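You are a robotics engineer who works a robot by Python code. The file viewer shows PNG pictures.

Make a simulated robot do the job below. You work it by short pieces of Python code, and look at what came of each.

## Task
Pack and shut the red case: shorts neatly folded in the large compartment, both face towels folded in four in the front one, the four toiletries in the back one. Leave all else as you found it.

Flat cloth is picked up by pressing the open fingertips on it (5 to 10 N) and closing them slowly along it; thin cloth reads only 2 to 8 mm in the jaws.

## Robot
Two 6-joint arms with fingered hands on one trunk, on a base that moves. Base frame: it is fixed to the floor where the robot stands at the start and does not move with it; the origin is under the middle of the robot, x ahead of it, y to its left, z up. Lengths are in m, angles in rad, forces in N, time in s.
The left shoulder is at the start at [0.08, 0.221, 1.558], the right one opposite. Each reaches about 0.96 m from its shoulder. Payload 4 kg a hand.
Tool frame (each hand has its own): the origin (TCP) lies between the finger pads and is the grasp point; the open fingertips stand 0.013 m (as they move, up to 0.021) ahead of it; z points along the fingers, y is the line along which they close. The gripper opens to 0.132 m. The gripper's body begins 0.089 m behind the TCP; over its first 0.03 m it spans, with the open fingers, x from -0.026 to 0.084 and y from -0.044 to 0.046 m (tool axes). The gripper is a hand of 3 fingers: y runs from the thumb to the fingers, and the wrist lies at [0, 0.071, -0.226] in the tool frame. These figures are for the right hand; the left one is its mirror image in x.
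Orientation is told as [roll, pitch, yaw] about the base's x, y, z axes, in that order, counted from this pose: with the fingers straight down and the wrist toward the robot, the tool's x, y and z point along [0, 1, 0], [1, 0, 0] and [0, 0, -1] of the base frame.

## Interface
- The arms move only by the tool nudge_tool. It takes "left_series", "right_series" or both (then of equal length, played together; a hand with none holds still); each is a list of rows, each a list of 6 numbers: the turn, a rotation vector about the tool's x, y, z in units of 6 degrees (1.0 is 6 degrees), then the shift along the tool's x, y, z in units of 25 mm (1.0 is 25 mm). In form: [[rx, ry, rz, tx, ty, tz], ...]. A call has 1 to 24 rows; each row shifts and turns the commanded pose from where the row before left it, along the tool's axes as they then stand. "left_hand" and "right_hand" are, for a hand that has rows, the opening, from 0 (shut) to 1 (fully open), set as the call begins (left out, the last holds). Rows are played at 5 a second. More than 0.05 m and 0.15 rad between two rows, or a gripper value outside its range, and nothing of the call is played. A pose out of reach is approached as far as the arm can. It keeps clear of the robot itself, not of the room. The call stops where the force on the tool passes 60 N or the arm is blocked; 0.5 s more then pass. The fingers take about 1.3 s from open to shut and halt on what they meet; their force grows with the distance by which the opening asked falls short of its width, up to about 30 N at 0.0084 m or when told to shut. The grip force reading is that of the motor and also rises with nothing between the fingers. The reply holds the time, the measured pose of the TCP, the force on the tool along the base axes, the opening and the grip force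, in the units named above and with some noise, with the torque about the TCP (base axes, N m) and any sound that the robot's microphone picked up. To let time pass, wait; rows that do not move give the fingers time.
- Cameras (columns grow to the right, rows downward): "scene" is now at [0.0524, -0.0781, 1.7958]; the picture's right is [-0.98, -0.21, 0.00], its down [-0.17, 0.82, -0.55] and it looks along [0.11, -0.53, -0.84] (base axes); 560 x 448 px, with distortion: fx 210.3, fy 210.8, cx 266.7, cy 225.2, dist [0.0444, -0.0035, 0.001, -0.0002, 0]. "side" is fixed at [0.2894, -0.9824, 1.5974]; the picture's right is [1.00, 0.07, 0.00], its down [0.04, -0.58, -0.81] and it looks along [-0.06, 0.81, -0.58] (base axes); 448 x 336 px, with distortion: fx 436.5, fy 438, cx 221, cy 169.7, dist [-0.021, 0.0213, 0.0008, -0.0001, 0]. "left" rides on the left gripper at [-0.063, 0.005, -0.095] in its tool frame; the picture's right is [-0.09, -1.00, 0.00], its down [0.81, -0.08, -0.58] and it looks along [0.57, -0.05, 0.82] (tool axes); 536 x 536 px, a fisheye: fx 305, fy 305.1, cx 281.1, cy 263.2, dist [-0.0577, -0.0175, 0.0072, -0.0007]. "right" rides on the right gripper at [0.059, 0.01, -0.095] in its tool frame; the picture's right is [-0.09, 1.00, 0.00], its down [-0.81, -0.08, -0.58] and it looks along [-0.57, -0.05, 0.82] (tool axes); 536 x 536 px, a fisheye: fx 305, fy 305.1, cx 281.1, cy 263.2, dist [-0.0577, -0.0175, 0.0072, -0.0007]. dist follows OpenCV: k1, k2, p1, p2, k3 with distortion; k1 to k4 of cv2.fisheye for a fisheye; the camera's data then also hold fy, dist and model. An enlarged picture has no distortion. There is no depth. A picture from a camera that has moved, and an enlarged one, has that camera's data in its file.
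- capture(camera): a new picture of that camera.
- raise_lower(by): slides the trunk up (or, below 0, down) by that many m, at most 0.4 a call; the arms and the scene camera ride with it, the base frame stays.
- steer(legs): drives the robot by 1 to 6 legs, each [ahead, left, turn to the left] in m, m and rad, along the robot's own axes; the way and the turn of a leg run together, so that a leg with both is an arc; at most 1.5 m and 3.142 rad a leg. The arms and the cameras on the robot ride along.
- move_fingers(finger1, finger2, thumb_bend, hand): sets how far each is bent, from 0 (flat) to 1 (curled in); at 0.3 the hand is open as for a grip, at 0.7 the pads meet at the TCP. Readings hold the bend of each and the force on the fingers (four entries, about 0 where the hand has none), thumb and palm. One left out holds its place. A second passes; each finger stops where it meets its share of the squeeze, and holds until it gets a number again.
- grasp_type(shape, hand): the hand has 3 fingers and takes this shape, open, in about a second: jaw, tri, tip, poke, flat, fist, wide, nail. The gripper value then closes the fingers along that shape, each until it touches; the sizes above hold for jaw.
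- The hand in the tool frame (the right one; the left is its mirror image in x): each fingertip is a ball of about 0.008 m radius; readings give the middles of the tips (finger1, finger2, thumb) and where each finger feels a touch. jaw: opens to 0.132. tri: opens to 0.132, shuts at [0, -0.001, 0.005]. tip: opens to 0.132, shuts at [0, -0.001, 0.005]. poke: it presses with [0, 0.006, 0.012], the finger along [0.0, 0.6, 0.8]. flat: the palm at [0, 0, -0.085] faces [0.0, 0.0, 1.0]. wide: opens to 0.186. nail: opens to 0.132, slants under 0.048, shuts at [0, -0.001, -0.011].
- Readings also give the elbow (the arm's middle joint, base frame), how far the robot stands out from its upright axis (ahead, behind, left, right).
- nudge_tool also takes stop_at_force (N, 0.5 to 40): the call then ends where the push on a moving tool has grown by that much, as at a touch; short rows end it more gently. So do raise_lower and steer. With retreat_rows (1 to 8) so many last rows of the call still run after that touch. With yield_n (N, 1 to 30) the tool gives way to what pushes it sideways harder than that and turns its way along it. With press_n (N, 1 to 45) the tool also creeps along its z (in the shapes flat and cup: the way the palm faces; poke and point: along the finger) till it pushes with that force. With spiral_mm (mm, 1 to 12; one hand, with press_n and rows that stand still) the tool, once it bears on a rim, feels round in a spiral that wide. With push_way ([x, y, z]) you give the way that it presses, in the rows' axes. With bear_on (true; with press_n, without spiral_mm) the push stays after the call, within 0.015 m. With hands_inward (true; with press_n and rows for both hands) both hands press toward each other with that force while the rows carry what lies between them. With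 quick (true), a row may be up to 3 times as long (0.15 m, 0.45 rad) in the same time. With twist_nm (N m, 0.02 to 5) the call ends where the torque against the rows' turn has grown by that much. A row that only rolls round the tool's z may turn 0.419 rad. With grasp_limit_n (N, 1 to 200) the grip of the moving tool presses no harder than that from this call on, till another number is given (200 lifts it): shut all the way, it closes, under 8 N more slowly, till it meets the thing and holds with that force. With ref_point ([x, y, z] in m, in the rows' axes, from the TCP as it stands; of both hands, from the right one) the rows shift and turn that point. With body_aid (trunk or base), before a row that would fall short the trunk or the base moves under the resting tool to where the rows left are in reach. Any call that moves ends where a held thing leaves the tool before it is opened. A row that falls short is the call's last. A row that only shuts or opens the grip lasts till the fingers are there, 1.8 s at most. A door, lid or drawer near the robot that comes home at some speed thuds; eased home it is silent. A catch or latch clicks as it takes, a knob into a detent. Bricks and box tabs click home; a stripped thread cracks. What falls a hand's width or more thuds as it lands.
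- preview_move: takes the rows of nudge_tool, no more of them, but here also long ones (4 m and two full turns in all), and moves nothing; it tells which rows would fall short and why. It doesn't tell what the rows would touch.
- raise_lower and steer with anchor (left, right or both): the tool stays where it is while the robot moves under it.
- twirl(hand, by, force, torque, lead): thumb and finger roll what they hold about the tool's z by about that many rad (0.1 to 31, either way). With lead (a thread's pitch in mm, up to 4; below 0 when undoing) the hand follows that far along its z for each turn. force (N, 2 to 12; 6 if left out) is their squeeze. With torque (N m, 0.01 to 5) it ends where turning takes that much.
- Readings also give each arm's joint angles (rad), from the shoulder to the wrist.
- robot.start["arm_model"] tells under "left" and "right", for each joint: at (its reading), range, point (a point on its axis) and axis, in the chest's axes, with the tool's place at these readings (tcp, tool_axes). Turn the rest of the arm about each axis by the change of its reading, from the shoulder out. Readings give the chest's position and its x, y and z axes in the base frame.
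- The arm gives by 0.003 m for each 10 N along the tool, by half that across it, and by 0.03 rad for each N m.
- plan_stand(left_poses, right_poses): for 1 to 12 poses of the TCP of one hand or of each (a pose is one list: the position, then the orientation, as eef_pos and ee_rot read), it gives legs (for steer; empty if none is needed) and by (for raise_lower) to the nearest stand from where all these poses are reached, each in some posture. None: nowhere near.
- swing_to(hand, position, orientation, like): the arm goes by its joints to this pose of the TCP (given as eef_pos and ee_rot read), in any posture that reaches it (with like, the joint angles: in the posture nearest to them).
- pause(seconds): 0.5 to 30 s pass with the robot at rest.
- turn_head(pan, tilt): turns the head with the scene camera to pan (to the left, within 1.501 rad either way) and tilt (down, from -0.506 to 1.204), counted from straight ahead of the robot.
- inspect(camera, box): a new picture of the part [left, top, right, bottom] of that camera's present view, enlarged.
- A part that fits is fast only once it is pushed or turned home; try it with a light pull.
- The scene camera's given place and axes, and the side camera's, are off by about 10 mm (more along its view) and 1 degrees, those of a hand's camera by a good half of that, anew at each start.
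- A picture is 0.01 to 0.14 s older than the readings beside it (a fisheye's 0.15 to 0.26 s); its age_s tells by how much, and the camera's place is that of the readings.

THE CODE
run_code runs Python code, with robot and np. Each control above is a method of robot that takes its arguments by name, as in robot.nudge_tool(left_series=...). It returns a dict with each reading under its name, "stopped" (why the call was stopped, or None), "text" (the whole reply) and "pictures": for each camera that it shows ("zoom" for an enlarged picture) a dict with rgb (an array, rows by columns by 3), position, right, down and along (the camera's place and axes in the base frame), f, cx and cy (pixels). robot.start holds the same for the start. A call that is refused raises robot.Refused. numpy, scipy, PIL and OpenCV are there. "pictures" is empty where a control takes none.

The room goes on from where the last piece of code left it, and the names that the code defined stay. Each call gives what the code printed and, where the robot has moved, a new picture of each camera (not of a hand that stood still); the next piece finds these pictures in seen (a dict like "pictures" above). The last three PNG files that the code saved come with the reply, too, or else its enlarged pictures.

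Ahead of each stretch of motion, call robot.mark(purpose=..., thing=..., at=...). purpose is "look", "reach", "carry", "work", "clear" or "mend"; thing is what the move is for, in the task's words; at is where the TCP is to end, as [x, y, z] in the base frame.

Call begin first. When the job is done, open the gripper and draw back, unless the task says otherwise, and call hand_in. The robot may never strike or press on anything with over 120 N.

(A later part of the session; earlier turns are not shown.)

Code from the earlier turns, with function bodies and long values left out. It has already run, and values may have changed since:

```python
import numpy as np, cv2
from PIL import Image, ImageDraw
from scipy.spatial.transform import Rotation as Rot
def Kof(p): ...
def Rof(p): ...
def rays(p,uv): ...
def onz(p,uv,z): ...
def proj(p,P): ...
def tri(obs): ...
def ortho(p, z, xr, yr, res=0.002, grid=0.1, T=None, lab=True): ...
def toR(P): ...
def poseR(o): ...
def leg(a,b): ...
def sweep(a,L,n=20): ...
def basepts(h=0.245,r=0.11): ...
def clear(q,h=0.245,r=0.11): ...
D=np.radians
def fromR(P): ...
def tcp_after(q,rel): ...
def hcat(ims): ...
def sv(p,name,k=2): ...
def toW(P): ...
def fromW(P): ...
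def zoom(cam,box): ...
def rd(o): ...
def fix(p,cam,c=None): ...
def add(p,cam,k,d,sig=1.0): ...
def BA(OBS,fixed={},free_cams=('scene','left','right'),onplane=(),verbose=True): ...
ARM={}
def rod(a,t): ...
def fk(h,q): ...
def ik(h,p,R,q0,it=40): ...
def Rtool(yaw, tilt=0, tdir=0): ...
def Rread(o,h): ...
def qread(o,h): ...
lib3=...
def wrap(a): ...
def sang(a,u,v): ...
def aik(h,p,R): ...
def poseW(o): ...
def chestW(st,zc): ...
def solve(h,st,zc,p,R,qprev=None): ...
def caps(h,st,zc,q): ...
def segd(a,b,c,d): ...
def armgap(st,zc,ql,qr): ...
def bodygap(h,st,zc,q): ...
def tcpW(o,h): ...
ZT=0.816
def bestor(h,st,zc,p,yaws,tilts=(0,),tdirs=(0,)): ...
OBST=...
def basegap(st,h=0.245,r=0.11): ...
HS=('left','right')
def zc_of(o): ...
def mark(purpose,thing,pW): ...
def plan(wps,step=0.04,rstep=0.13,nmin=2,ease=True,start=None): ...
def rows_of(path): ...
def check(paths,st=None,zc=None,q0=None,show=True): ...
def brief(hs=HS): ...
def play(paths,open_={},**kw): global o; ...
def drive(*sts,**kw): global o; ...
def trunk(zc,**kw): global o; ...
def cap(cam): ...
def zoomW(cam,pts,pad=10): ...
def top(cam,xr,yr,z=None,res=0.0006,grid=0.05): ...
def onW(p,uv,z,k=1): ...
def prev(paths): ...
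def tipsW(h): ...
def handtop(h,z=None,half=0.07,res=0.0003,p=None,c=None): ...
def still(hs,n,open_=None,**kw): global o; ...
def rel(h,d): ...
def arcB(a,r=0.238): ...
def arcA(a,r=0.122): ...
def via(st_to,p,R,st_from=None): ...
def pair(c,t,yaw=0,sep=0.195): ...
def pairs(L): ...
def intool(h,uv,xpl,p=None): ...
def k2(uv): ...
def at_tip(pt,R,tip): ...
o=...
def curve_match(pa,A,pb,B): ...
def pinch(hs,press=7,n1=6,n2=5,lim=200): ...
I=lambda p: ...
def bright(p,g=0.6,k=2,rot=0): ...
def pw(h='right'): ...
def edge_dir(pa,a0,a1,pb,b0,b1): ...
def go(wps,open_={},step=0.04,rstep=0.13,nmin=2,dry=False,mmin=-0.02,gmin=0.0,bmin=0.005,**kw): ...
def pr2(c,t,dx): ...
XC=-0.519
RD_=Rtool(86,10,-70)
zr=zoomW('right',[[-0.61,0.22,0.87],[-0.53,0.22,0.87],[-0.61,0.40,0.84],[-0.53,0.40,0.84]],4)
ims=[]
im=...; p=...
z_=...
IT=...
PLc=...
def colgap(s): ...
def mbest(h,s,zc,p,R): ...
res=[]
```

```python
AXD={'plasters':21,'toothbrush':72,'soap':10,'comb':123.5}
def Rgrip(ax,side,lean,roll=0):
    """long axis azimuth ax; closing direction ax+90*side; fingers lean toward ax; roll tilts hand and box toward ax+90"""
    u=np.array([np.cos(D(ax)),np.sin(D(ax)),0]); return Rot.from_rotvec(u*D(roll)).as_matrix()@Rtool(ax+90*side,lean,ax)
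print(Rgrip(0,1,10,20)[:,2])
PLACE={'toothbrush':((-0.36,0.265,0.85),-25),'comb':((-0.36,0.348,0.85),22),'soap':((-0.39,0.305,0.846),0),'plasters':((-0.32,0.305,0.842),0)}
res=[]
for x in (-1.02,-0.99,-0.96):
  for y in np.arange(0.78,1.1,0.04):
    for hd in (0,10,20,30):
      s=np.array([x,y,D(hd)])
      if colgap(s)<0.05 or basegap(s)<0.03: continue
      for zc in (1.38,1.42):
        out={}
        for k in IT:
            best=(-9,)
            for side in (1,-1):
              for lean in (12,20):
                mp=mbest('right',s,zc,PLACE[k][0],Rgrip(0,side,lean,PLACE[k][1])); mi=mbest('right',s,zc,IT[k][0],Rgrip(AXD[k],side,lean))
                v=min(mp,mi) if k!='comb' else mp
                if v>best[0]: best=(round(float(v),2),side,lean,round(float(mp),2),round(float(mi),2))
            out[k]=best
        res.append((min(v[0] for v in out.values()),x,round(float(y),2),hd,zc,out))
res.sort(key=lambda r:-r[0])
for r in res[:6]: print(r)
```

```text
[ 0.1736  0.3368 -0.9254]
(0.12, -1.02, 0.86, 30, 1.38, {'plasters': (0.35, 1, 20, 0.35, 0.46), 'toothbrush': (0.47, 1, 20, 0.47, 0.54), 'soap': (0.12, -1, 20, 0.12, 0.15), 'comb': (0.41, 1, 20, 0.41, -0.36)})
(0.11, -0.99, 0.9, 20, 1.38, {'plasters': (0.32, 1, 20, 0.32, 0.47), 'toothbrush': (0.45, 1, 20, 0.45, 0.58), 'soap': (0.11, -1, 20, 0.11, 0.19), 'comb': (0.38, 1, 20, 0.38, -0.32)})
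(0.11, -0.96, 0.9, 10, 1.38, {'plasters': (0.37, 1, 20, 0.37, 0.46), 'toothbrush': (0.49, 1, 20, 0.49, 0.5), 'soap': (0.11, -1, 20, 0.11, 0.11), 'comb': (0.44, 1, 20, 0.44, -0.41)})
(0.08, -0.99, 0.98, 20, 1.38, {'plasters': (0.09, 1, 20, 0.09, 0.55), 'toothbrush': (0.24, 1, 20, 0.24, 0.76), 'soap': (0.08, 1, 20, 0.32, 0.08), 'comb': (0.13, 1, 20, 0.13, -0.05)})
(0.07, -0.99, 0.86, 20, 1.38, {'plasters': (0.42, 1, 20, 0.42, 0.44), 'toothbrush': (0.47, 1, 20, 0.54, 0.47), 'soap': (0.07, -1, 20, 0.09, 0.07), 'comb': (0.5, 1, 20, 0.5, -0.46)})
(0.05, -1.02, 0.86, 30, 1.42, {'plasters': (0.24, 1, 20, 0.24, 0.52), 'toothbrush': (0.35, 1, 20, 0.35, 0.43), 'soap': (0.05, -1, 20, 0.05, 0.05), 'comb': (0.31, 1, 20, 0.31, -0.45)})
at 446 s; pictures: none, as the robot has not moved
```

```python
for zc in (1.38,):
  for s in ([-0.99,0.90,D(20)],[-0.99,0.94,D(20)],[-0.97,0.93,D(15)],[-0.96,0.94,D(10)]):
    s=np.array(s); print(s[:2],np.degrees(s[2]).round(),colgap(s).round(3),basegap(s).round(3))
    print('  comb -y lane',[(l,round(float(mbest('right',s,zc,(-0.36,0.265,0.85),Rgrip(0,1,l,-25))),2)) for l in (0,8)],
          'brush +y lane',[(l,round(float(mbest('right',s,zc,(-0.36,0.348,0.85),Rgrip(0,1,l,22))),2)) for l in (12,20)],
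          'soap place',[(sd,l,round(float(mbest('right',s,zc,(-0.39,0.305,0.846),Rgrip(0,sd,l))),2)) for sd,l in ((1,20),(1,28),(-1,20))],
          'soap pick',[(sd,l,round(float(mbest('right',s,zc,IT['soap'][0],Rgrip(10,sd,l))),2)) for sd,l in ((1,20),(1,28),(-1,20))],
          'plast',round(float(mbest('right',s,zc,(-0.32,0.305,0.842),Rgrip(0,1,20))),2))
  for y in (1.05,1.10,1.15,1.20):
    for hd in (20,):
        s=np.array([-0.99,y,D(hd)]); print(y,hd,basegap(s).round(3),[round(float(mbest('right',s,zc,p,Rtool(33.5,t,33.5))),2) for p in (IT['comb'][0],(-0.383,1.366,0.93)) for t in (0,8)],'soap',round(float(mbest('right',s,zc,IT['soap'][0],Rgrip(10,1,20))),2))
```

```text
[-0.99  0.9 ] 20.0 0.059 0.044
  comb -y lane [(0, 0.23), (8, 0.34)] brush +y lane [(12, 0.29), (20, 0.38)] soap place [(1, 20, 0.56), (1, 28, 0.61), (-1, 20, 0.11)] soap pick [(1, 20, -0.19), (1, 28, -0.13), (-1, 20, 0.19)] plast 0.32
[-0.99  0.94] 20.0 0.059 0.044
  comb -y lane [(0, 0.14), (8, 0.24)] brush +y lane [(12, 0.17), (20, 0.26)] soap place [(1, 20, 0.44), (1, 28, 0.49), (-1, 20, -0.03)] soap pick [(1, 20, -0.05), (1, 28, 0.01), (-1, 20, 0.3)] plast 0.21
[-0.97  0.93] 15.0 0.051 0.037
  comb -y lane [(0, 0.21), (8, 0.31)] brush +y lane [(12, 0.25), (20, 0.34)] soap place [(1, 20, 0.52), (1, 28, 0.57), (-1, 20, 0.06)] soap pick [(1, 20, -0.12), (1, 28, -0.06), (-1, 20, 0.25)] plast 0.29
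[-0.96  0.94] 10.0 0.054 0.04
  comb -y lane [(0, 0.18), (8, 0.28)] brush +y lane [(12, 0.23), (20, 0.32)] soap place [(1, 20, 0.5), (1, 28, 0.55), (-1, 20, 0.04)] soap pick [(1, 20, -0.15), (1, 28, -0.08), (-1, 20, 0.23)] plast 0.26
1.05 20 0.044 [-0.49, -0.33, -0.32, -0.16] soap 0.27
1.1 20 -0.006 [-0.33, -0.17, -0.16, -0.08] soap 0.27
1.15 20 -0.056 [-0.18, -0.02, -0.21, -0.26] soap 0.29
1.2 20 -0.106 [-0.04, -0.08, -0.38, -0.36] soap 0.33
at 446 s; pictures: none, as the robot has not moved
```

```python
print(ARM['right']['rng'].round(2) if hasattr(ARM['right']['rng'],'round') else ARM['right']['rng'])
q=qread(o,'right'); print(q)
for s in ([-0.99,1.05,D(20)],[-1.02,1.04,D(30)],[-0.96,1.08,D(10)],[-1.03,1.03,D(40)]):
    s=np.array(s); print(s[:2],np.degrees(s[2]).round(),colgap(s).round(3),basegap(s).round(3))
    for lean in (10,20):
        qq=q.copy(); out=[]
        for ax in (0,30,60,90,110,123.5):
            qq,m=solve('right',s,1.38,np.array((-0.383,1.366,0.834)) if ax>100 else np.array((-0.45,1.1,0.95)),Rgrip(ax,1,lean),qq); out.append((round(float(m),2),round(float(qq[5]),2)))
        print('  ',lean,out,qq.round(2))
```

```text
[[-1.87  1.87]
 [-1.15  2.16]
 [ 0.03  2.57]
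 [-2.86  2.86]
 [-2.01  2.01]
 [-3.    3.  ]]
[ 0.08   0.206  1.372 -0.696 -1.44  -1.569]
[-0.99  1.05] 20.0 0.059 0.044
   10 [(-0.28, -1.32), (0.03, -1.71), (0.32, -2.12), (0.41, -2.59), (0.18, -2.51), (0.13, -2.87)] [-0.44  0.65  0.89 -0.   -0.82 -2.87]
   20 [(-0.19, -1.2), (0.16, -1.58), (0.44, -2.03), (0.43, -2.57), (0.22, -2.58), (0.03, -2.97)] [-0.38  0.63  0.89  0.24 -0.79 -2.97]
[-1.02  1.04] 30.0 0.064 0.048
   10 [(-0.26, -1.35), (0.05, -1.74), (0.34, -2.15), (0.37, -2.63), (0.23, -2.55), (0.1, -2.9)] [-0.25  0.6   0.97  0.02 -0.86 -2.9 ]
   20 [(-0.17, -1.23), (0.18, -1.61), (0.41, -2.06), (0.39, -2.61), (0.28, -2.62), (0.01, -2.99)] [-0.18  0.58  0.97  0.25 -0.82 -2.99]
[-0.96  1.08] 10.0 0.054 0.038
   10 [(-0.27, -1.33), (0.04, -1.72), (0.33, -2.13), (0.39, -2.61), (0.19, -2.53), (0.12, -2.88)] [-0.61  0.64  0.9   0.01 -0.83 -2.88]
   20 [(-0.18, -1.21), (0.17, -1.6), (0.43, -2.04), (0.41, -2.59), (0.23, -2.6), (0.02, -2.99)] [-0.54  0.62  0.91  0.25 -0.79 -2.99]
[-1.03  1.03] 40.0 0.049 0.033
   10 [(-0.26, -1.4), (0.05, -1.77), (0.34, -2.18), (0.33, -2.67), (0.35, -2.58), (0.09, -2.91)] [-0.06  0.5   1.13  0.03 -0.92 -2.91]
   20 [(-0.17, -1.26), (0.18, -1.64), (0.34, -2.09), (0.34, -2.66), (0.36, -2.64), (0.01, -2.99)] [ 0.01  0.49  1.12  0.25 -0.89 -2.99]
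at 446 s; pictures: none, as the robot has not moved
```

```python
i=lib3.find('def aik'); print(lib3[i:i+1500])
JOB={'comb':(10,(-0.362,0.268,0.85),-24),'toothbrush':(20,(-0.365,0.346,0.85),20),'soap':(20,(-0.39,0.305,0.846),0),'plasters':(20,(-0.322,0.305,0.842),0)}
res=[]
for x in (-1.02,-1.0,-0.98,-0.96):
  for y in np.arange(0.92,1.08,0.02):
    for hd in (10,15,20,25,30):
      s=np.array([x,y,D(hd)])
      if colgap(s)<0.048 or basegap(s)<0.033: continue
      for zc in (1.33,1.36):
        mp=[mbest('right',s,zc,v[1],Rgrip(0,1,v[0],v[2])) for v in JOB.values()]; mi=[mbest('right',s,zc,IT[k][0],Rgrip(AXD[k],1,v[0])) for k,v in JOB.items()]
        res.append((round(float(min(mp+mi)),2),x,round(float(y),2),hd,zc,np.round(mp,2),np.round(mi,2)))
res.sort(key=lambda r:-r[0])
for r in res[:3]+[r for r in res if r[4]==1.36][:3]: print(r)
```

```text
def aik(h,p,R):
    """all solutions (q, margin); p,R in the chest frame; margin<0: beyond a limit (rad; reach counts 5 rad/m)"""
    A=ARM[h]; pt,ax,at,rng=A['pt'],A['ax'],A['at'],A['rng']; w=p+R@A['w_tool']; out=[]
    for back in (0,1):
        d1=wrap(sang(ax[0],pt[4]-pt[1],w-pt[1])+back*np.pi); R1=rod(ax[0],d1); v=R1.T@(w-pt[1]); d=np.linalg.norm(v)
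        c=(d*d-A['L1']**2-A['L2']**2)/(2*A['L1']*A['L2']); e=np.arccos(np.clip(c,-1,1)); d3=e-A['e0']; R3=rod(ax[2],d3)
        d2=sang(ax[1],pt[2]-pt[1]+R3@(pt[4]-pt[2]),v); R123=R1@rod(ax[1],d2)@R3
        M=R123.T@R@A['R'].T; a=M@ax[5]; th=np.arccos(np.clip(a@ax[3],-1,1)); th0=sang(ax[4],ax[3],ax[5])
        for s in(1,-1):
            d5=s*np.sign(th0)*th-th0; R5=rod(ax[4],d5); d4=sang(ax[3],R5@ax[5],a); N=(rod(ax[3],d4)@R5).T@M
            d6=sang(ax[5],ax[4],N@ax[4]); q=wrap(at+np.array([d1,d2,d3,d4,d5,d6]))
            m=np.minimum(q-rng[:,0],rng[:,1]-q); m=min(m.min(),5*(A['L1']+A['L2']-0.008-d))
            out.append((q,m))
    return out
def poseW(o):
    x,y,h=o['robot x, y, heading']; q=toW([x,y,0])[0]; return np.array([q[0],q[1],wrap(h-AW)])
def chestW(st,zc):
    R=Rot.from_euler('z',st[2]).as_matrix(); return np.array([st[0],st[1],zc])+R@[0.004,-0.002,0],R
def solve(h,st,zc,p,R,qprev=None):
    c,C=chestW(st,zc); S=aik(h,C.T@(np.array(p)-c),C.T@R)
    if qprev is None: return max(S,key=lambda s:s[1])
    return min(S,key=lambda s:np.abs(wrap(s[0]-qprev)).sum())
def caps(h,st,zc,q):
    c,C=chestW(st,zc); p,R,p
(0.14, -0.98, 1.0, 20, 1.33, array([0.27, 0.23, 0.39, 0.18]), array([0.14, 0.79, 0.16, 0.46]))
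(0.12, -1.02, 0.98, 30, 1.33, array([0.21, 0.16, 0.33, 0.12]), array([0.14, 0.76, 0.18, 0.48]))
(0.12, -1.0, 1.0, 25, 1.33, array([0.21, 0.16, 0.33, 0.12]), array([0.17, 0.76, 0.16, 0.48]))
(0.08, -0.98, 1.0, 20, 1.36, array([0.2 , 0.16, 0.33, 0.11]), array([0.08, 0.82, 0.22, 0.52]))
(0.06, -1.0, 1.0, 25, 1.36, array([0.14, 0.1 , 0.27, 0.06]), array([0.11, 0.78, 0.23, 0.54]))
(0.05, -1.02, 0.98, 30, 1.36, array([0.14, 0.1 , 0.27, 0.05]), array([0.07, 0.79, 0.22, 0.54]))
at 446 s; pictures: none, as the robot has not moved
```

```python
for k in ('ST1','ST2','ST3','ST4','ST5'): print(k,np.round(globals()[k],3), round(float(colgap(np.array(globals()[k],float))),3))
SA=np.array([-0.985,0.998,D(21)]); ZA=1.35; print(colgap(SA),basegap(SA))
pl=cap('left'); 
col=[[-1.0985+a,0.6625+b_,z] for a in (-0.06,) for b_ in (-0.13,0.13) for z in (0.5,0.82)]
print(proj(pl,fromW(col)).round()); print(proj(cap('side'),fromW(col)).round()); print(proj(cap('right'),fromW(col)).round())
```

```text
ST1 [-1.07   1.075  0.611] 0.102
ST2 [-1.015  0.93   0.297] 0.091
ST3 [-1.02  0.96  0.  ] 0.137
ST4 [-0.995  0.65  -0.052] 0.105
ST5 [-1.1    0.665  0.   ] 0.217
0.051426992148943085 0.03650750838851813
[[   531.     -7.]
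 [-10000. -10000.]
 [   566.    110.]
 [-10000. -10000.]]
[[   658.    796.]
 [   867.    820.]
 [-10000. -10000.]
 [-10000. -10000.]]
[[-10000. -10000.]
 [-10000. -10000.]
 [-10000. -10000.]
 [-10000. -10000.]]
at 446 s; pictures: none, as the robot has not moved
```

```python
st=poseW(o); zc=zc_of(o); dz=zc-ZA; ql=qread(o,'left')
pc,Rc=via(SA,np.array(IT['comb'][0])+[0,0,0.095],Rgrip(123.5,1,10)); pc=pc+[0,0,dz]; print(pc)
for rel_ in ((0.50,0.40,-0.36),(0.52,0.34,-0.38),(0.45,0.48,-0.38),(0.55,0.42,-0.40)):
    p=np.array([st[0]+rel_[0],st[1]+rel_[1],zc+rel_[2]]); out=[]
    for yw,t,td in ((0,60,10),(10,55,20),(-10,50,10),(20,60,30)):
        qq,m=solve('left',st,zc,p,Rtool(yw,t,td),ql); out.append('%.2f/%.3f'%(m,bodygap('left',st,zc,qq)))
    print(rel_,out)
PK=np.array([st[0]+0.53,st[1]+0.42,zc-0.38])
w={'right':[((-0.49,0.46,1.04),Rtool(115,14,25)),((-0.44,0.63,1.11),Rtool(152,14,60)),(pc,Rc)],
   'left':[((-0.71,0.95,1.0),Rtool(-10,33,-5)),((-0.63,1.02,1.11),Rtool(0,46,8)),(PK,Rtool(10,57,20))]}
c=go(w,dry=True); print(np.round(c['M']['right'],2),np.round(c['M']['left'],2)); print(prev(plan(w)))
```

```text
[-0.4047  0.7913  1.1638]
(0.5, 0.4, -0.36) ['0.12/0.060', '-0.02/0.062', '-0.07/0.064', '0.07/0.059']
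(0.52, 0.34, -0.38) ['0.18/0.057', '0.02/0.059', '-0.03/0.060', '0.10/0.058']
(0.45, 0.48, -0.38) ['0.17/0.060', '0.06/0.062', '0.03/0.067', '0.18/0.056']
(0.55, 0.42, -0.4) ['0.26/0.064', '0.12/0.065', '0.08/0.068', '0.22/0.062']
rows 16 {'right': (np.float64(0.2), 15, np.float64(0.2)), 'left': (np.float64(0.1), 13, np.float64(0.1))} armgap 0.246@15 body 0.014 jump 0.11 lowest link 1.11
[0.57 0.58 0.6  0.63 0.65 0.67 0.69 0.71 0.69 0.65 0.59 0.53 0.45 0.35 0.26 0.2 ] [0.26 0.24 0.23 0.22 0.2  0.18 0.17 0.15 0.14 0.13 0.12 0.11 0.1  0.1  0.1  0.1 ]
['every row is in reach']
at 446 s; pictures: scene, side
```

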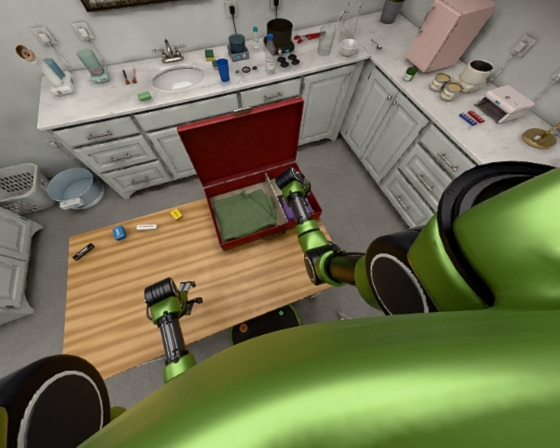

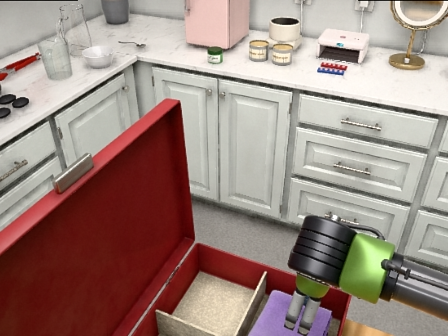

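```python
mark('reach','comb',IT['comb'][0])
go(w,{'right':0.05},step=0.04,grasp_limit_n=20)
drive(SA)
im,p=top('scene',(-0.46,-0.26),(0.86,1.44),z=0.82,res=0.0006,grid=0.02); im.save('b.png')
brief()
```

```text
rows 16 {'right': (np.float64(0.2), 15, np.float64(0.2)), 'left': (np.float64(0.1), 13, np.float64(0.1))} armgap 0.246@15 body 0.014 jump 0.11 lowest link 1.11
right [-0.4043  0.7901  1.1662] yaw -168 z [-0.04  0.18 -0.98] F [8.1 6.8 0.1] w 0.0498 g 0.0
left [-0.5688  1.0822  1.2053] yaw 2 z [ 0.79  0.28 -0.54] F [-4.4 -0.7 -0.6] w 0.0499 g 0.0
base clearance 0.028
stand [-0.9819  1.0006] 20.1 None
left [-0.6303  1.5759  1.2041] yaw 22 z [ 0.64  0.54 -0.55] F [-3.5 -1.6 -0.4] w 0.0499 g 0.2
right [-0.3746  1.359   1.1655] yaw -147 z [-0.1   0.15 -0.98] F [ 5.4  9.5 -0.2] w 0.0498 g 0.1
at 452 s; pictures: scene, right, left, side, b.png
```

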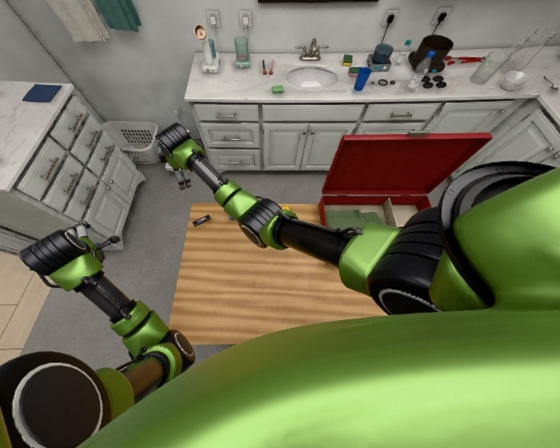

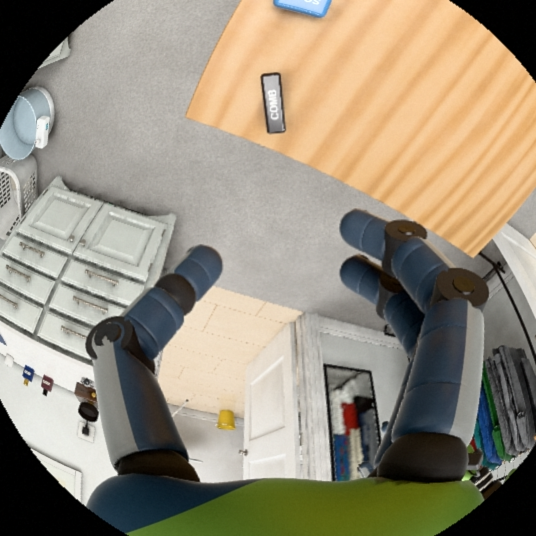

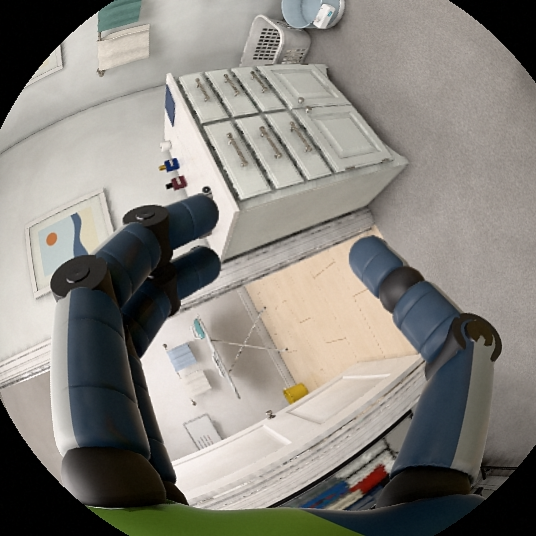

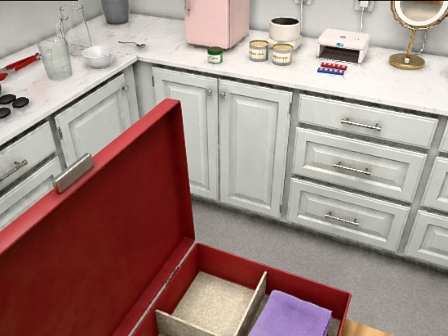

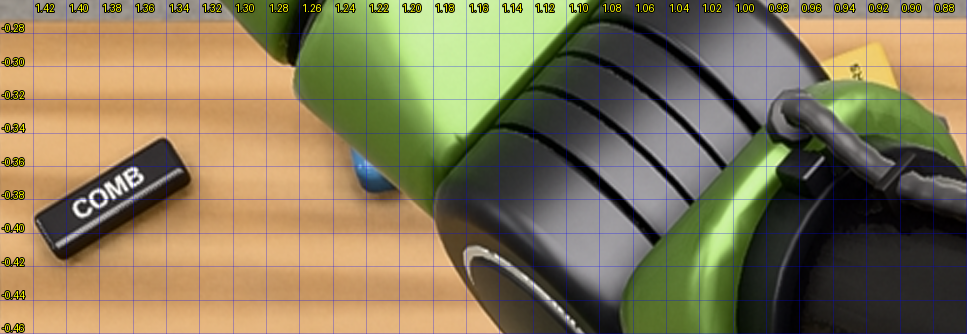

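```python
st=poseW(o)
low={h:min(min(a[2],b[2])-r for a,b,r in caps(h,st,ZA,qread(o,h))[:4]) for h in HS}; print(low)
assert min(low.values())>0.88
trunk(ZA); brief()
im,p=top('right',(-0.45,-0.31),(1.30,1.44),z=0.834,res=0.00025,grid=0.02); print(toW(p['position']))
im2,p2=top('scene',(-0.45,-0.31),(1.30,1.44),z=0.834,res=0.00025,grid=0.02); hcat([im,im2]).save('a.png')
```

```text
{'left': np.float64(0.9134662492776677), 'right': np.float64(1.0100281480390991)}
chest 1.3505 None
left [-0.6309  1.5732  0.9713] yaw 22 z [ 0.64  0.54 -0.54] F [-3.7 -2.4  0. ] w 0.0499 g 0.0
right [-0.375   1.3565  0.9324] yaw -147 z [-0.1   0.15 -0.98] F [5.4 9.1 0.1] w 0.0498 g 0.0
[[-0.3332  1.2798  1.0163]]
at 456 s; pictures: scene, right, left, side, a.png
```

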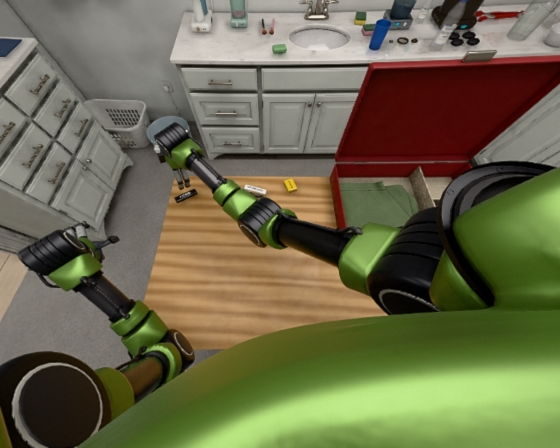

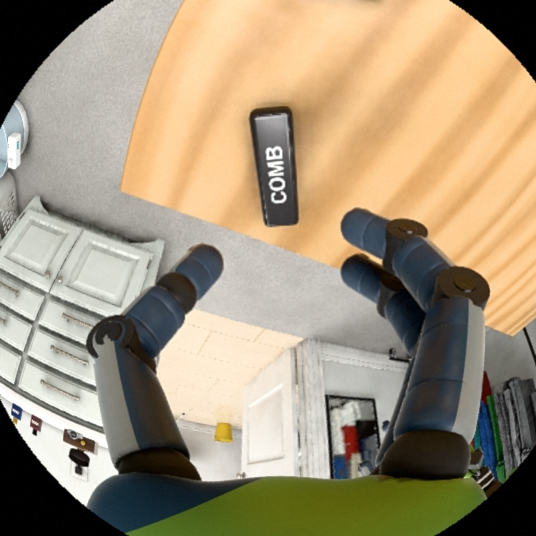

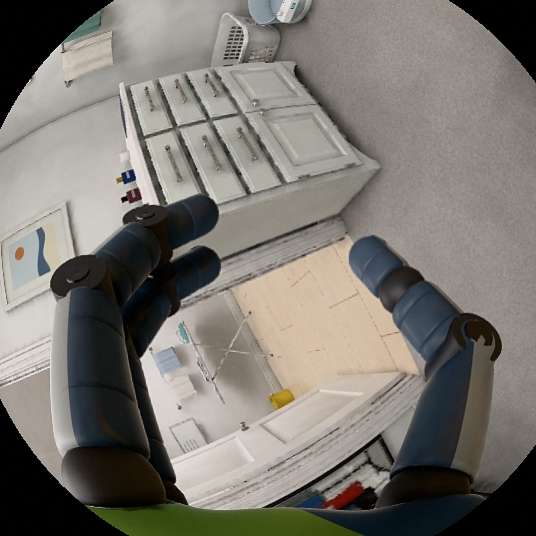

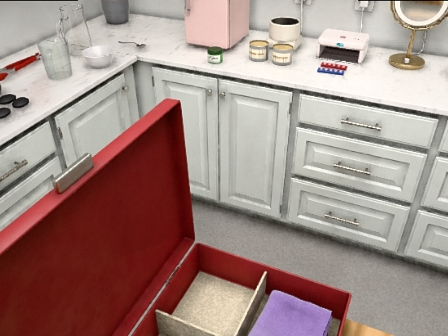

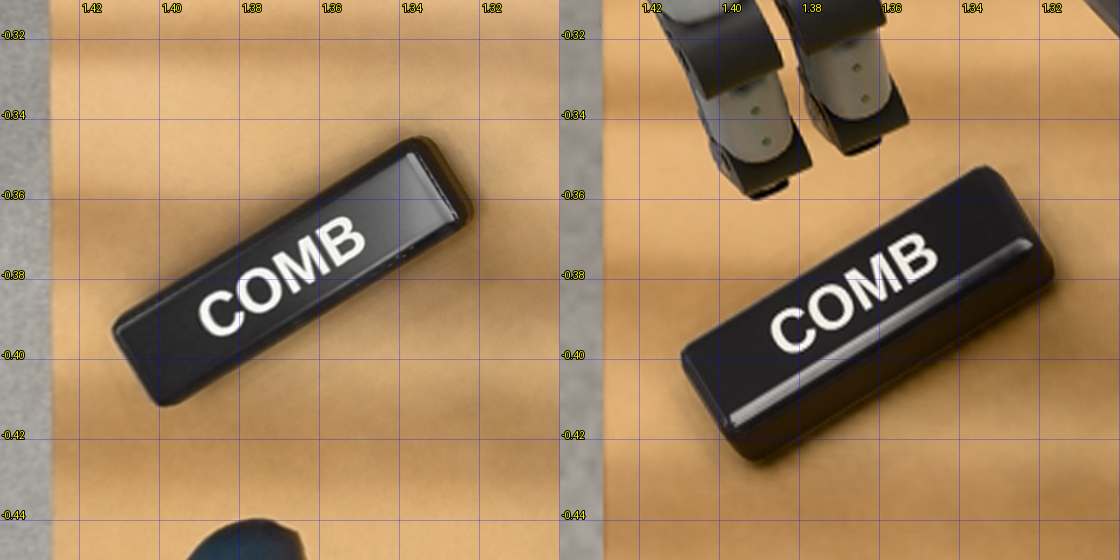

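```python
import inspect as _ins
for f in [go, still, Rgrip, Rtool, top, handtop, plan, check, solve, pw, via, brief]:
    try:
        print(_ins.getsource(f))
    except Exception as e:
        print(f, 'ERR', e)
print(IT, AXD, JOB)
print(tcpW(o,'right'), poseW(o))
p=cap('right'); sv(p,'r.png',1.5)
p2=cap('scene'); sv(p2,'s.png',2)
p3=cap('side'); sv(p3,'sd.png',2)
```

```text
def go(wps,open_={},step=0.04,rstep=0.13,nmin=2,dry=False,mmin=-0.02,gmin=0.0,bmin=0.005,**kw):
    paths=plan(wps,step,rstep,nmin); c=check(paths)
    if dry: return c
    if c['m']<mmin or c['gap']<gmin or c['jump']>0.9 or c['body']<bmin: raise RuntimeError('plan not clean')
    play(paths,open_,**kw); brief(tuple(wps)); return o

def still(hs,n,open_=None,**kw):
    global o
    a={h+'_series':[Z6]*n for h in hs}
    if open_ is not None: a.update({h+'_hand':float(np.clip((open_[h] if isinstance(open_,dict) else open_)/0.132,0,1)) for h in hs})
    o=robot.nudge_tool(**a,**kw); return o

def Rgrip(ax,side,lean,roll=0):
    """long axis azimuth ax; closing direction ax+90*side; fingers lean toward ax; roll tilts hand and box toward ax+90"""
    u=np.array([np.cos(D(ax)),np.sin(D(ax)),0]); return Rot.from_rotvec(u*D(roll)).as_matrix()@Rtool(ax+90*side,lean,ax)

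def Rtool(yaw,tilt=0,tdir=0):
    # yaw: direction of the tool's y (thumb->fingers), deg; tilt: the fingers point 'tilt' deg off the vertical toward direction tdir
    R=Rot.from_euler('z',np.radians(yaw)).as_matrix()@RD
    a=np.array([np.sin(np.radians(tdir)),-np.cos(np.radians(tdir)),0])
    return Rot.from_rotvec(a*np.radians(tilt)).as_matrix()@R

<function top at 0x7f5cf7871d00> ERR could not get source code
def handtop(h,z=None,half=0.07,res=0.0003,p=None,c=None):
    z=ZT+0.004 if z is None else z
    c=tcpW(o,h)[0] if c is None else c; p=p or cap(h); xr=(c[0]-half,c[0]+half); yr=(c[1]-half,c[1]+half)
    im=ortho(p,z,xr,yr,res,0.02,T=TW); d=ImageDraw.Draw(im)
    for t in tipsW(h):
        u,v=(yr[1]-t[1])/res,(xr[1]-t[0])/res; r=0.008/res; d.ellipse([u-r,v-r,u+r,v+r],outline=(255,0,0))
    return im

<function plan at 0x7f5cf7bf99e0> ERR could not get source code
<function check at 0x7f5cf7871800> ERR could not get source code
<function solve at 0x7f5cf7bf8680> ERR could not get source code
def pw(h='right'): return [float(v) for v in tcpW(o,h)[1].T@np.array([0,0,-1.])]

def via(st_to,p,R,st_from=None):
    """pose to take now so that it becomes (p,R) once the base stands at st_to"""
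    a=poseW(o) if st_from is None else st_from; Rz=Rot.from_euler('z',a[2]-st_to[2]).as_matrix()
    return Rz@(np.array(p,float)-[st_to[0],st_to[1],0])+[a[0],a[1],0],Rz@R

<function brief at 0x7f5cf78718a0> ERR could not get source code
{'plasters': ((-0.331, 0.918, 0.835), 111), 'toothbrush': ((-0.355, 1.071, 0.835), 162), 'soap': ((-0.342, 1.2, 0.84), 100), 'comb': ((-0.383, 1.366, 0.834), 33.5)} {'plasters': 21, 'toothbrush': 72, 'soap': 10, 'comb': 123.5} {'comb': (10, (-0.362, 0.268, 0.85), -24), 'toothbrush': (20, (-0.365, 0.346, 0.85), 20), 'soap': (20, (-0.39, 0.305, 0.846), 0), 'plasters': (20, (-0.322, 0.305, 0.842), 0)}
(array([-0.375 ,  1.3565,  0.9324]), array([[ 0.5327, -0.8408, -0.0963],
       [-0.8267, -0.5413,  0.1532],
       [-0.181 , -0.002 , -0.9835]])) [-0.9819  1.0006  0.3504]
at 456 s; pictures: r.png, s.png, sd.png
```

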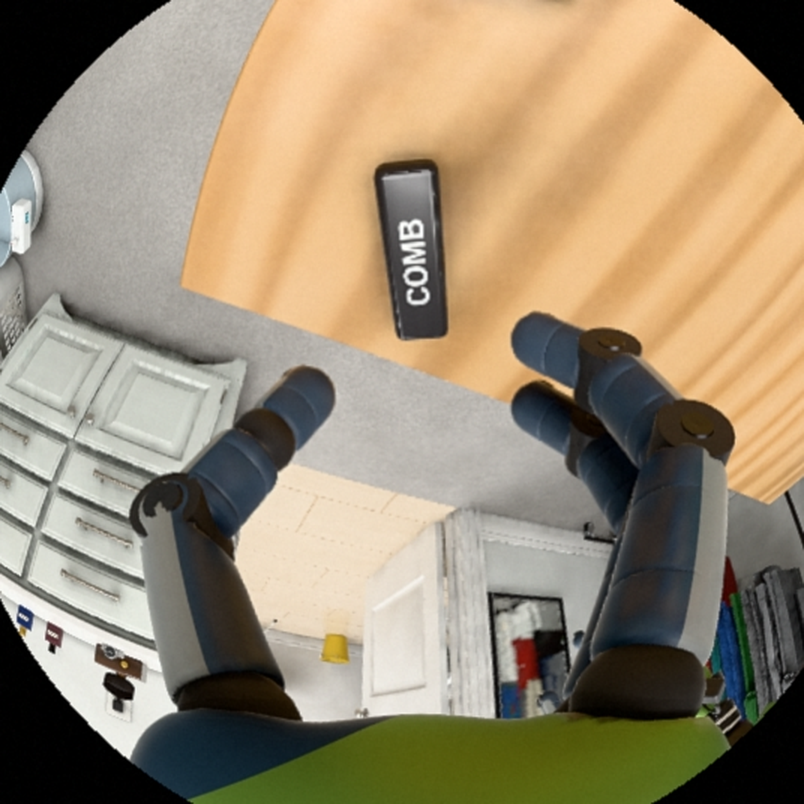

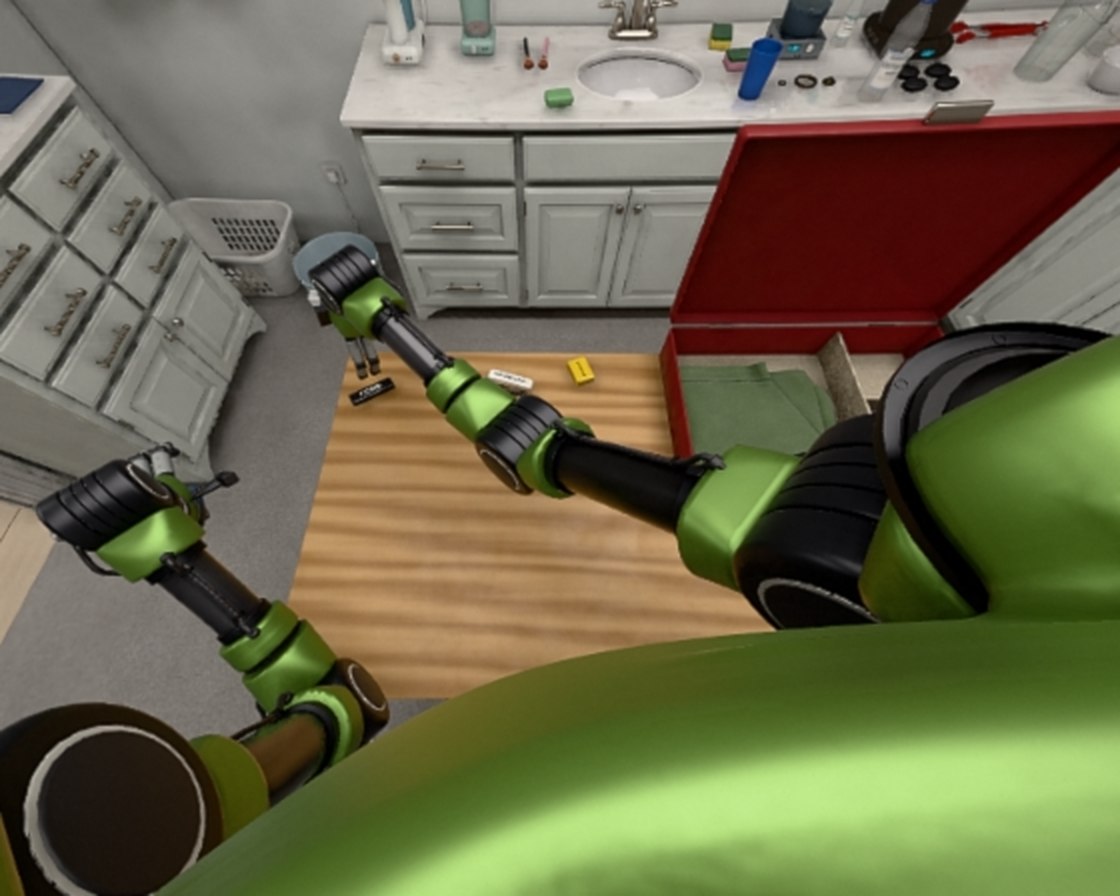

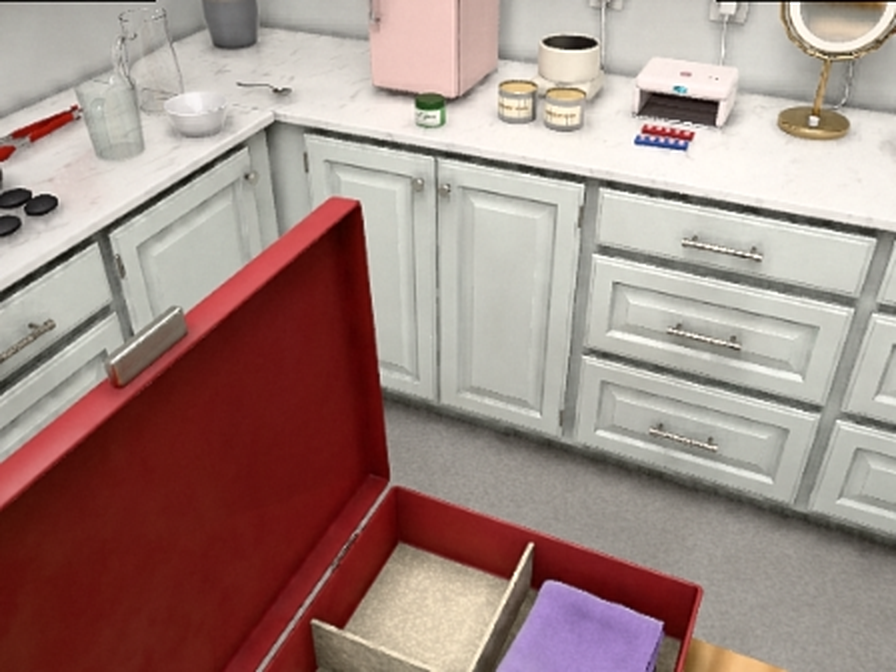

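```python
pt,Rt=tcpW(o,'right')
print([np.round(Rt.T@(t-pt),4) for t in tipsW('right')])
print(ZT)
im=handtop('right',z=0.835,half=0.08,res=0.00025,p=p,c=np.array([-0.379,1.368,0.835])); im.save('a.png')
print({k:(v if not isinstance(v,dict) else '..') for k,v in o.items() if k not in('pictures','text')}.keys())
print(o['text'][:1500])
```

```text
[array([0.0125, 0.0325, 0.0051]), array([-0.0123,  0.0329,  0.0061]), array([-0.0005, -0.034 ,  0.0038])]
0.816
dict_keys(['stopped', 't', 'left_eef_pos', 'left_ee_rot', 'left_force', 'left_wrist_torque', 'left_width', 'left_gripper_force', 'left_shape', 'left_bend', 'left_finger forces', 'left_fingertips', 'left_joint angles', 'left_elbow', 'right_eef_pos', 'right_ee_rot', 'right_force', 'right_wrist_torque', 'right_width', 'right_gripper_force', 'right_shape', 'right_bend', 'right_finger forces', 'right_fingertips', 'right_joint angles', 'right_elbow', 'trunk travel left (down, up)', 'robot x, y, heading', 'stands out', 'chest position', 'chest axes', 'head pan, tilt'])
t: 455.8
left_eef_pos: [0.0379, -1.6946, 0.9713]
left_ee_rot: [0.258, -0.974, -3.112]
left_force: [4.3, 1.0, 0.0]
left_wrist_torque: [-0.09, 0.45, -0.12]
left_width: 0.0499
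left_gripper_force: 0.0
left_shape: jaw
left_bend: [0.55, 0.55, 0.55]
left_finger forces: [0.0, 0.1, 0.0, 0.0, 0.1, 0.1]
left_fingertips: [[-0.0126, 0.0329, 0.006], [0.0122, 0.033, 0.0048], [-0.0003, -0.0334, 0.0045]]
left_joint angles: [0.408, 0.007, 0.0, 2.218, -0.098, -1.909, -0.225]
left_elbow: [0.451, -1.516, 0.976]
right_eef_pos: [-0.1255, -1.4018, 0.9324]
right_ee_rot: [-0.182, 0.002, 0.213]
right_force: [-8.2, -6.6, 0.1]
right_wrist_torque: [0.77, -1.33, 0.35]
right_width: 0.0498
right_gripper_force: 0.0
right_shape: jaw
right_bend: [0.55, 0.55, 0.55]
right_finger forces: [0.0, 0.1, 0.1, 0.0, 0.0, 0.0]
right_fingertips: [[0.0125, 0.0325, 0.0051], [-0.0123, 0.0329, 0.0061], [-0.0005, -0.034, 0.0038]]
right_joint angles: [-0.485, 0.747, 0.0, 1.093, -0.04, -1.119, -2.805]
right_elbow: [0.24, -1.189, 1.101]
trunk travel left (down, up): [-0.603, 0.237]
robot x, y, heading: [0.5677, -1.2818, 3.133]
stands out: [0.77, 0.29, 0.44, 0.32]
chest position: [0.566, -1.2817, 1.3505]
chest axes: [[-1.0, 0.0069, -0.0024], [-0.0069, -1.0, -0.0011], [-0.0024, -0.0011, 1.0]]
head pan, tilt: [-0.349, 1.119]
at 456 s; pictures: a.png
```

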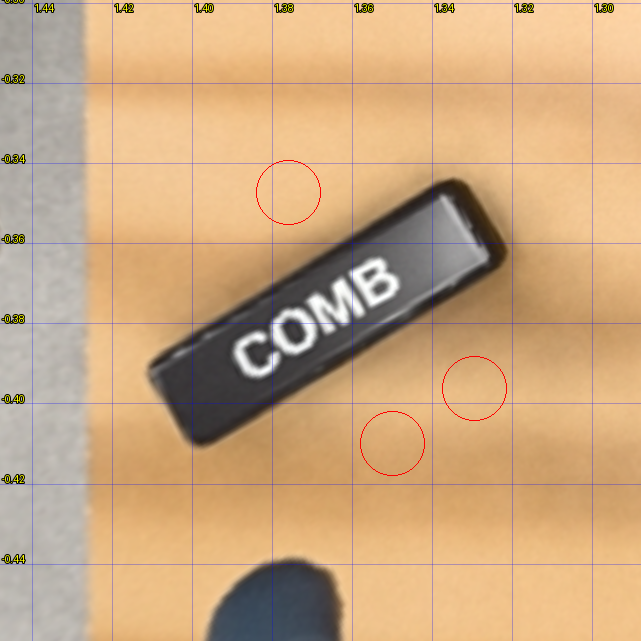

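```python
Rc=Rgrip(122,1,10)
mark('reach','comb',[-0.378,1.367,0.834])
go({'right':[(np.array([-0.378,1.367,0.885]),Rc),(np.array([-0.378,1.367,0.845]),Rc)]},{'right':0.05},step=0.025)
go({'right':[(np.array([-0.378,1.367,0.827]),Rc)]},{},step=0.003,stop_at_force=3)
print(o['stopped'],o['right_force'],tcpW(o,'right')[0],tipsW('right'))
```

```text
rows 5 {'right': (np.float64(0.1), 4, np.float64(0.1))} armgap 0.223@4 body 0.065 jump 0.08 lowest link 1.02
right [-0.3781  1.3665  0.8445] yaw -148 z [-0.1   0.14 -0.98] F [5.2 8.9 0.2] w 0.0498 g 0.0
rows 8 {'right': (np.float64(0.06), 7, np.float64(0.06))} armgap 0.222@7 body 0.067 jump 0.04 lowest link 1.00
STOPPED: stopped in row 6 (right hand): the force on the tool changed by as much as was asked; the commanded pose now lies on the row's line, as far along as the tool got
right [-0.3775  1.367   0.837 ] yaw -148 z [-0.09  0.14 -0.99] F [0.4 0.7 2.3] w 0.0496 g 0.0
stopped in row 6 (right hand): the force on the tool changed by as much as was asked; the commanded pose now lies on the row's line, as far along as the tool got [-0.6, -0.5, 2.3] [-0.3775  1.367   0.837 ] [[-0.3989  1.34    0.8299]
 [-0.4123  1.3607  0.833 ]
 [-0.3493  1.3861  0.8333]]
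at 459 s; pictures: scene, right, side
```

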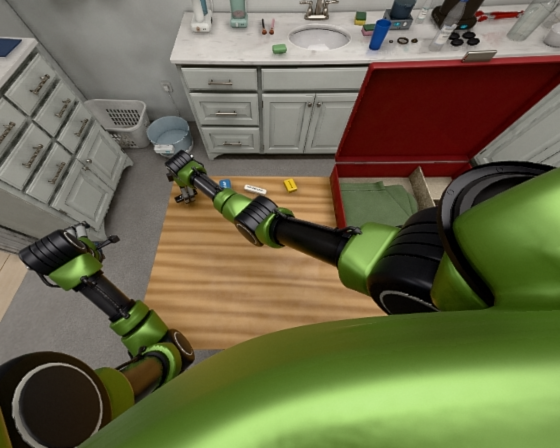

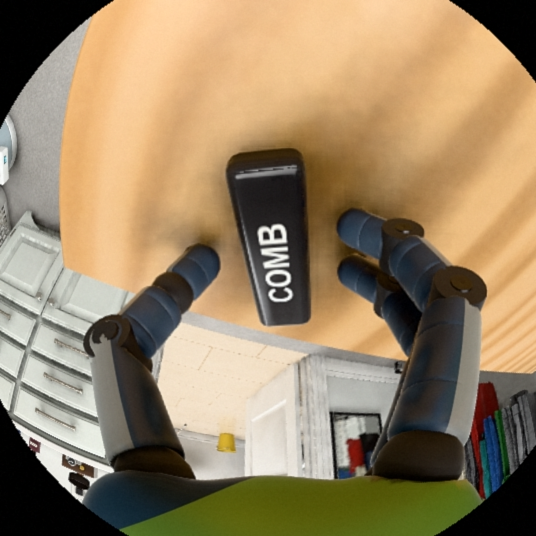

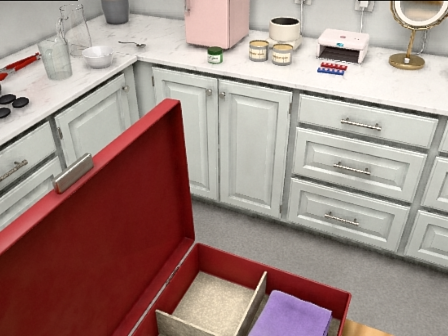

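```python
pb=cap('right')
ims=[]
for z in (0.834,0.838,0.842):
    a=handtop('right',z=z,half=0.06,res=0.0003,p=p,c=np.array([-0.379,1.368,0.835])); b=handtop('right',z=z,half=0.06,res=0.0003,p=pb,c=np.array([-0.379,1.368,0.835]))
    ims.append(Image.blend(a.convert('RGB'),b.convert('RGB'),0.5))
hcat(ims).save('a.png')
```

```text
at 459 s; pictures: a.png
```

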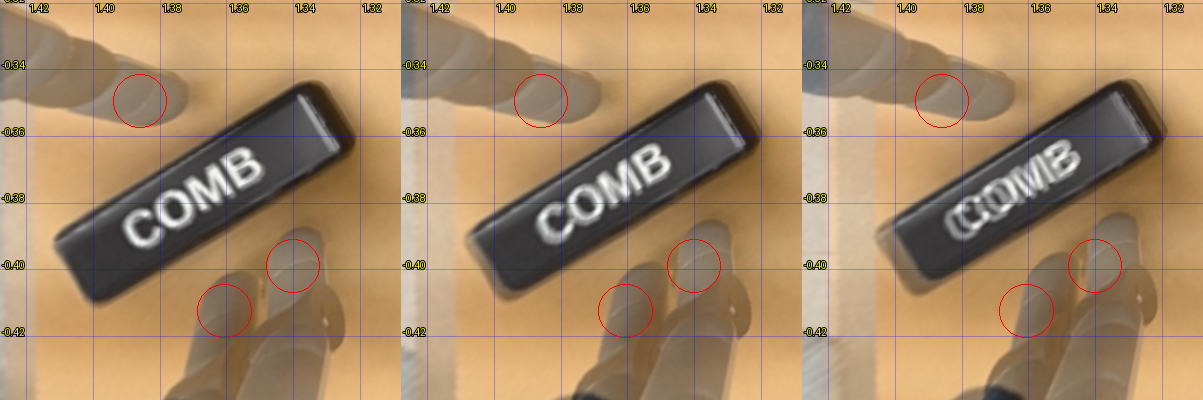

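```python
st=poseW(o); zc=zc_of(o); q=qread(o,'right'); print(q)
for lean in (10,6,3,0):
    for roll in (0,-2,2):
        R=Rgrip(122,1,lean,roll); qq,m=solve('right',st,zc,np.array([-0.3775,1.367,0.835]),R,q)
        tips=[R@np.array(t) for t in ([0.0125,0.0205,0.0051],[-0.0123,0.0205,0.0061],[0,-0.021,0.0038])]
        print(lean,roll,round(m,3),np.round(qq,2),[round(t[2],4) for t in tips])
```

```text
[-0.506  0.773  0.771 -0.089 -0.831 -2.747]
10 0 0.079 [-0.51  0.79  0.73 -0.08 -0.8  -2.74] [np.float64(-0.0072), np.float64(-0.0039), np.float64(-0.0037)]
10 -2 0.106 [-0.51  0.75  0.78 -0.1  -0.79 -2.74] [np.float64(-0.0079), np.float64(-0.0046), np.float64(-0.003)]
10 2 0.05 [-0.5   0.83  0.66 -0.07 -0.81 -2.75] [np.float64(-0.0065), np.float64(-0.0032), np.float64(-0.0045)]
6 0 0.062 [-0.53  0.81  0.69 -0.17 -0.81 -2.71] [np.float64(-0.0064), np.float64(-0.0048), np.float64(-0.0038)]
6 -2 0.09 [-0.53  0.77  0.75 -0.19 -0.81 -2.7 ] [np.float64(-0.0071), np.float64(-0.0055), np.float64(-0.003)]
6 2 0.032 [-0.52  0.85  0.61 -0.16 -0.81 -2.72] [np.float64(-0.0057), np.float64(-0.0041), np.float64(-0.0045)]
3 0 0.046 [-0.55  0.83  0.65 -0.24 -0.82 -2.68] [np.float64(-0.0057), np.float64(-0.0054), np.float64(-0.0038)]
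3 -2 0.074 [-0.55  0.79  0.72 -0.26 -0.81 -2.67] [np.float64(-0.0065), np.float64(-0.0062), np.float64(-0.0031)]
3 2 0.017 [-0.54  0.88  0.57 -0.22 -0.81 -2.69] [np.float64(-0.005), np.float64(-0.0047), np.float64(-0.0045)]
0 0 0.029 [-0.56  0.86  0.6  -0.31 -0.82 -2.65] [np.float64(-0.0051), np.float64(-0.0061), np.float64(-0.0038)]
0 -2 0.057 [-0.57  0.82  0.68 -0.33 -0.82 -2.64] [np.float64(-0.0058), np.float64(-0.0068), np.float64(-0.0031)]
0 2 -0.0 [-0.56  0.91  0.51 -0.29 -0.81 -2.65] [np.float64(-0.0044), np.float64(-0.0054), np.float64(-0.0045)]
at 459 s; pictures: none, as the robot has not moved
```

```python
Rc=Rgrip(122,1,4,0.7)
go({'right':[(np.array([-0.3777,1.3675,0.8360]),Rc)]},{'right':0.038},step=0.01,rstep=0.05,nmin=2)
still(['right'],3,0.0,grasp_limit_n=15); brief(('right',)); print(o['right_finger forces'],tipsW('right'))
```

```text
rows 4 {'right': (np.float64(0.04), 3, np.float64(0.04))} armgap 0.202@3 body 0.067 jump 0.05 lowest link 1.01
right [-0.3778  1.3677  0.8358] yaw -148 z [-0.05  0.06 -1.  ] F [ 0.2  0.2 -0.9] w 0.0374 g 0.0
right [-0.3777  1.3676  0.8356] yaw -148 z [-0.05  0.06 -1.  ] F [ 0.4 -0.  -0.5] w 0.0243 g 15.0
[7.9, 7.1, 0.0, 0.0, 14.7, 0.0] [[-0.3875  1.3472  0.8301]
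 [-0.3997  1.3684  0.8315]
 [-0.3609  1.378   0.8324]]
at 462 s; pictures: scene, right, side
```

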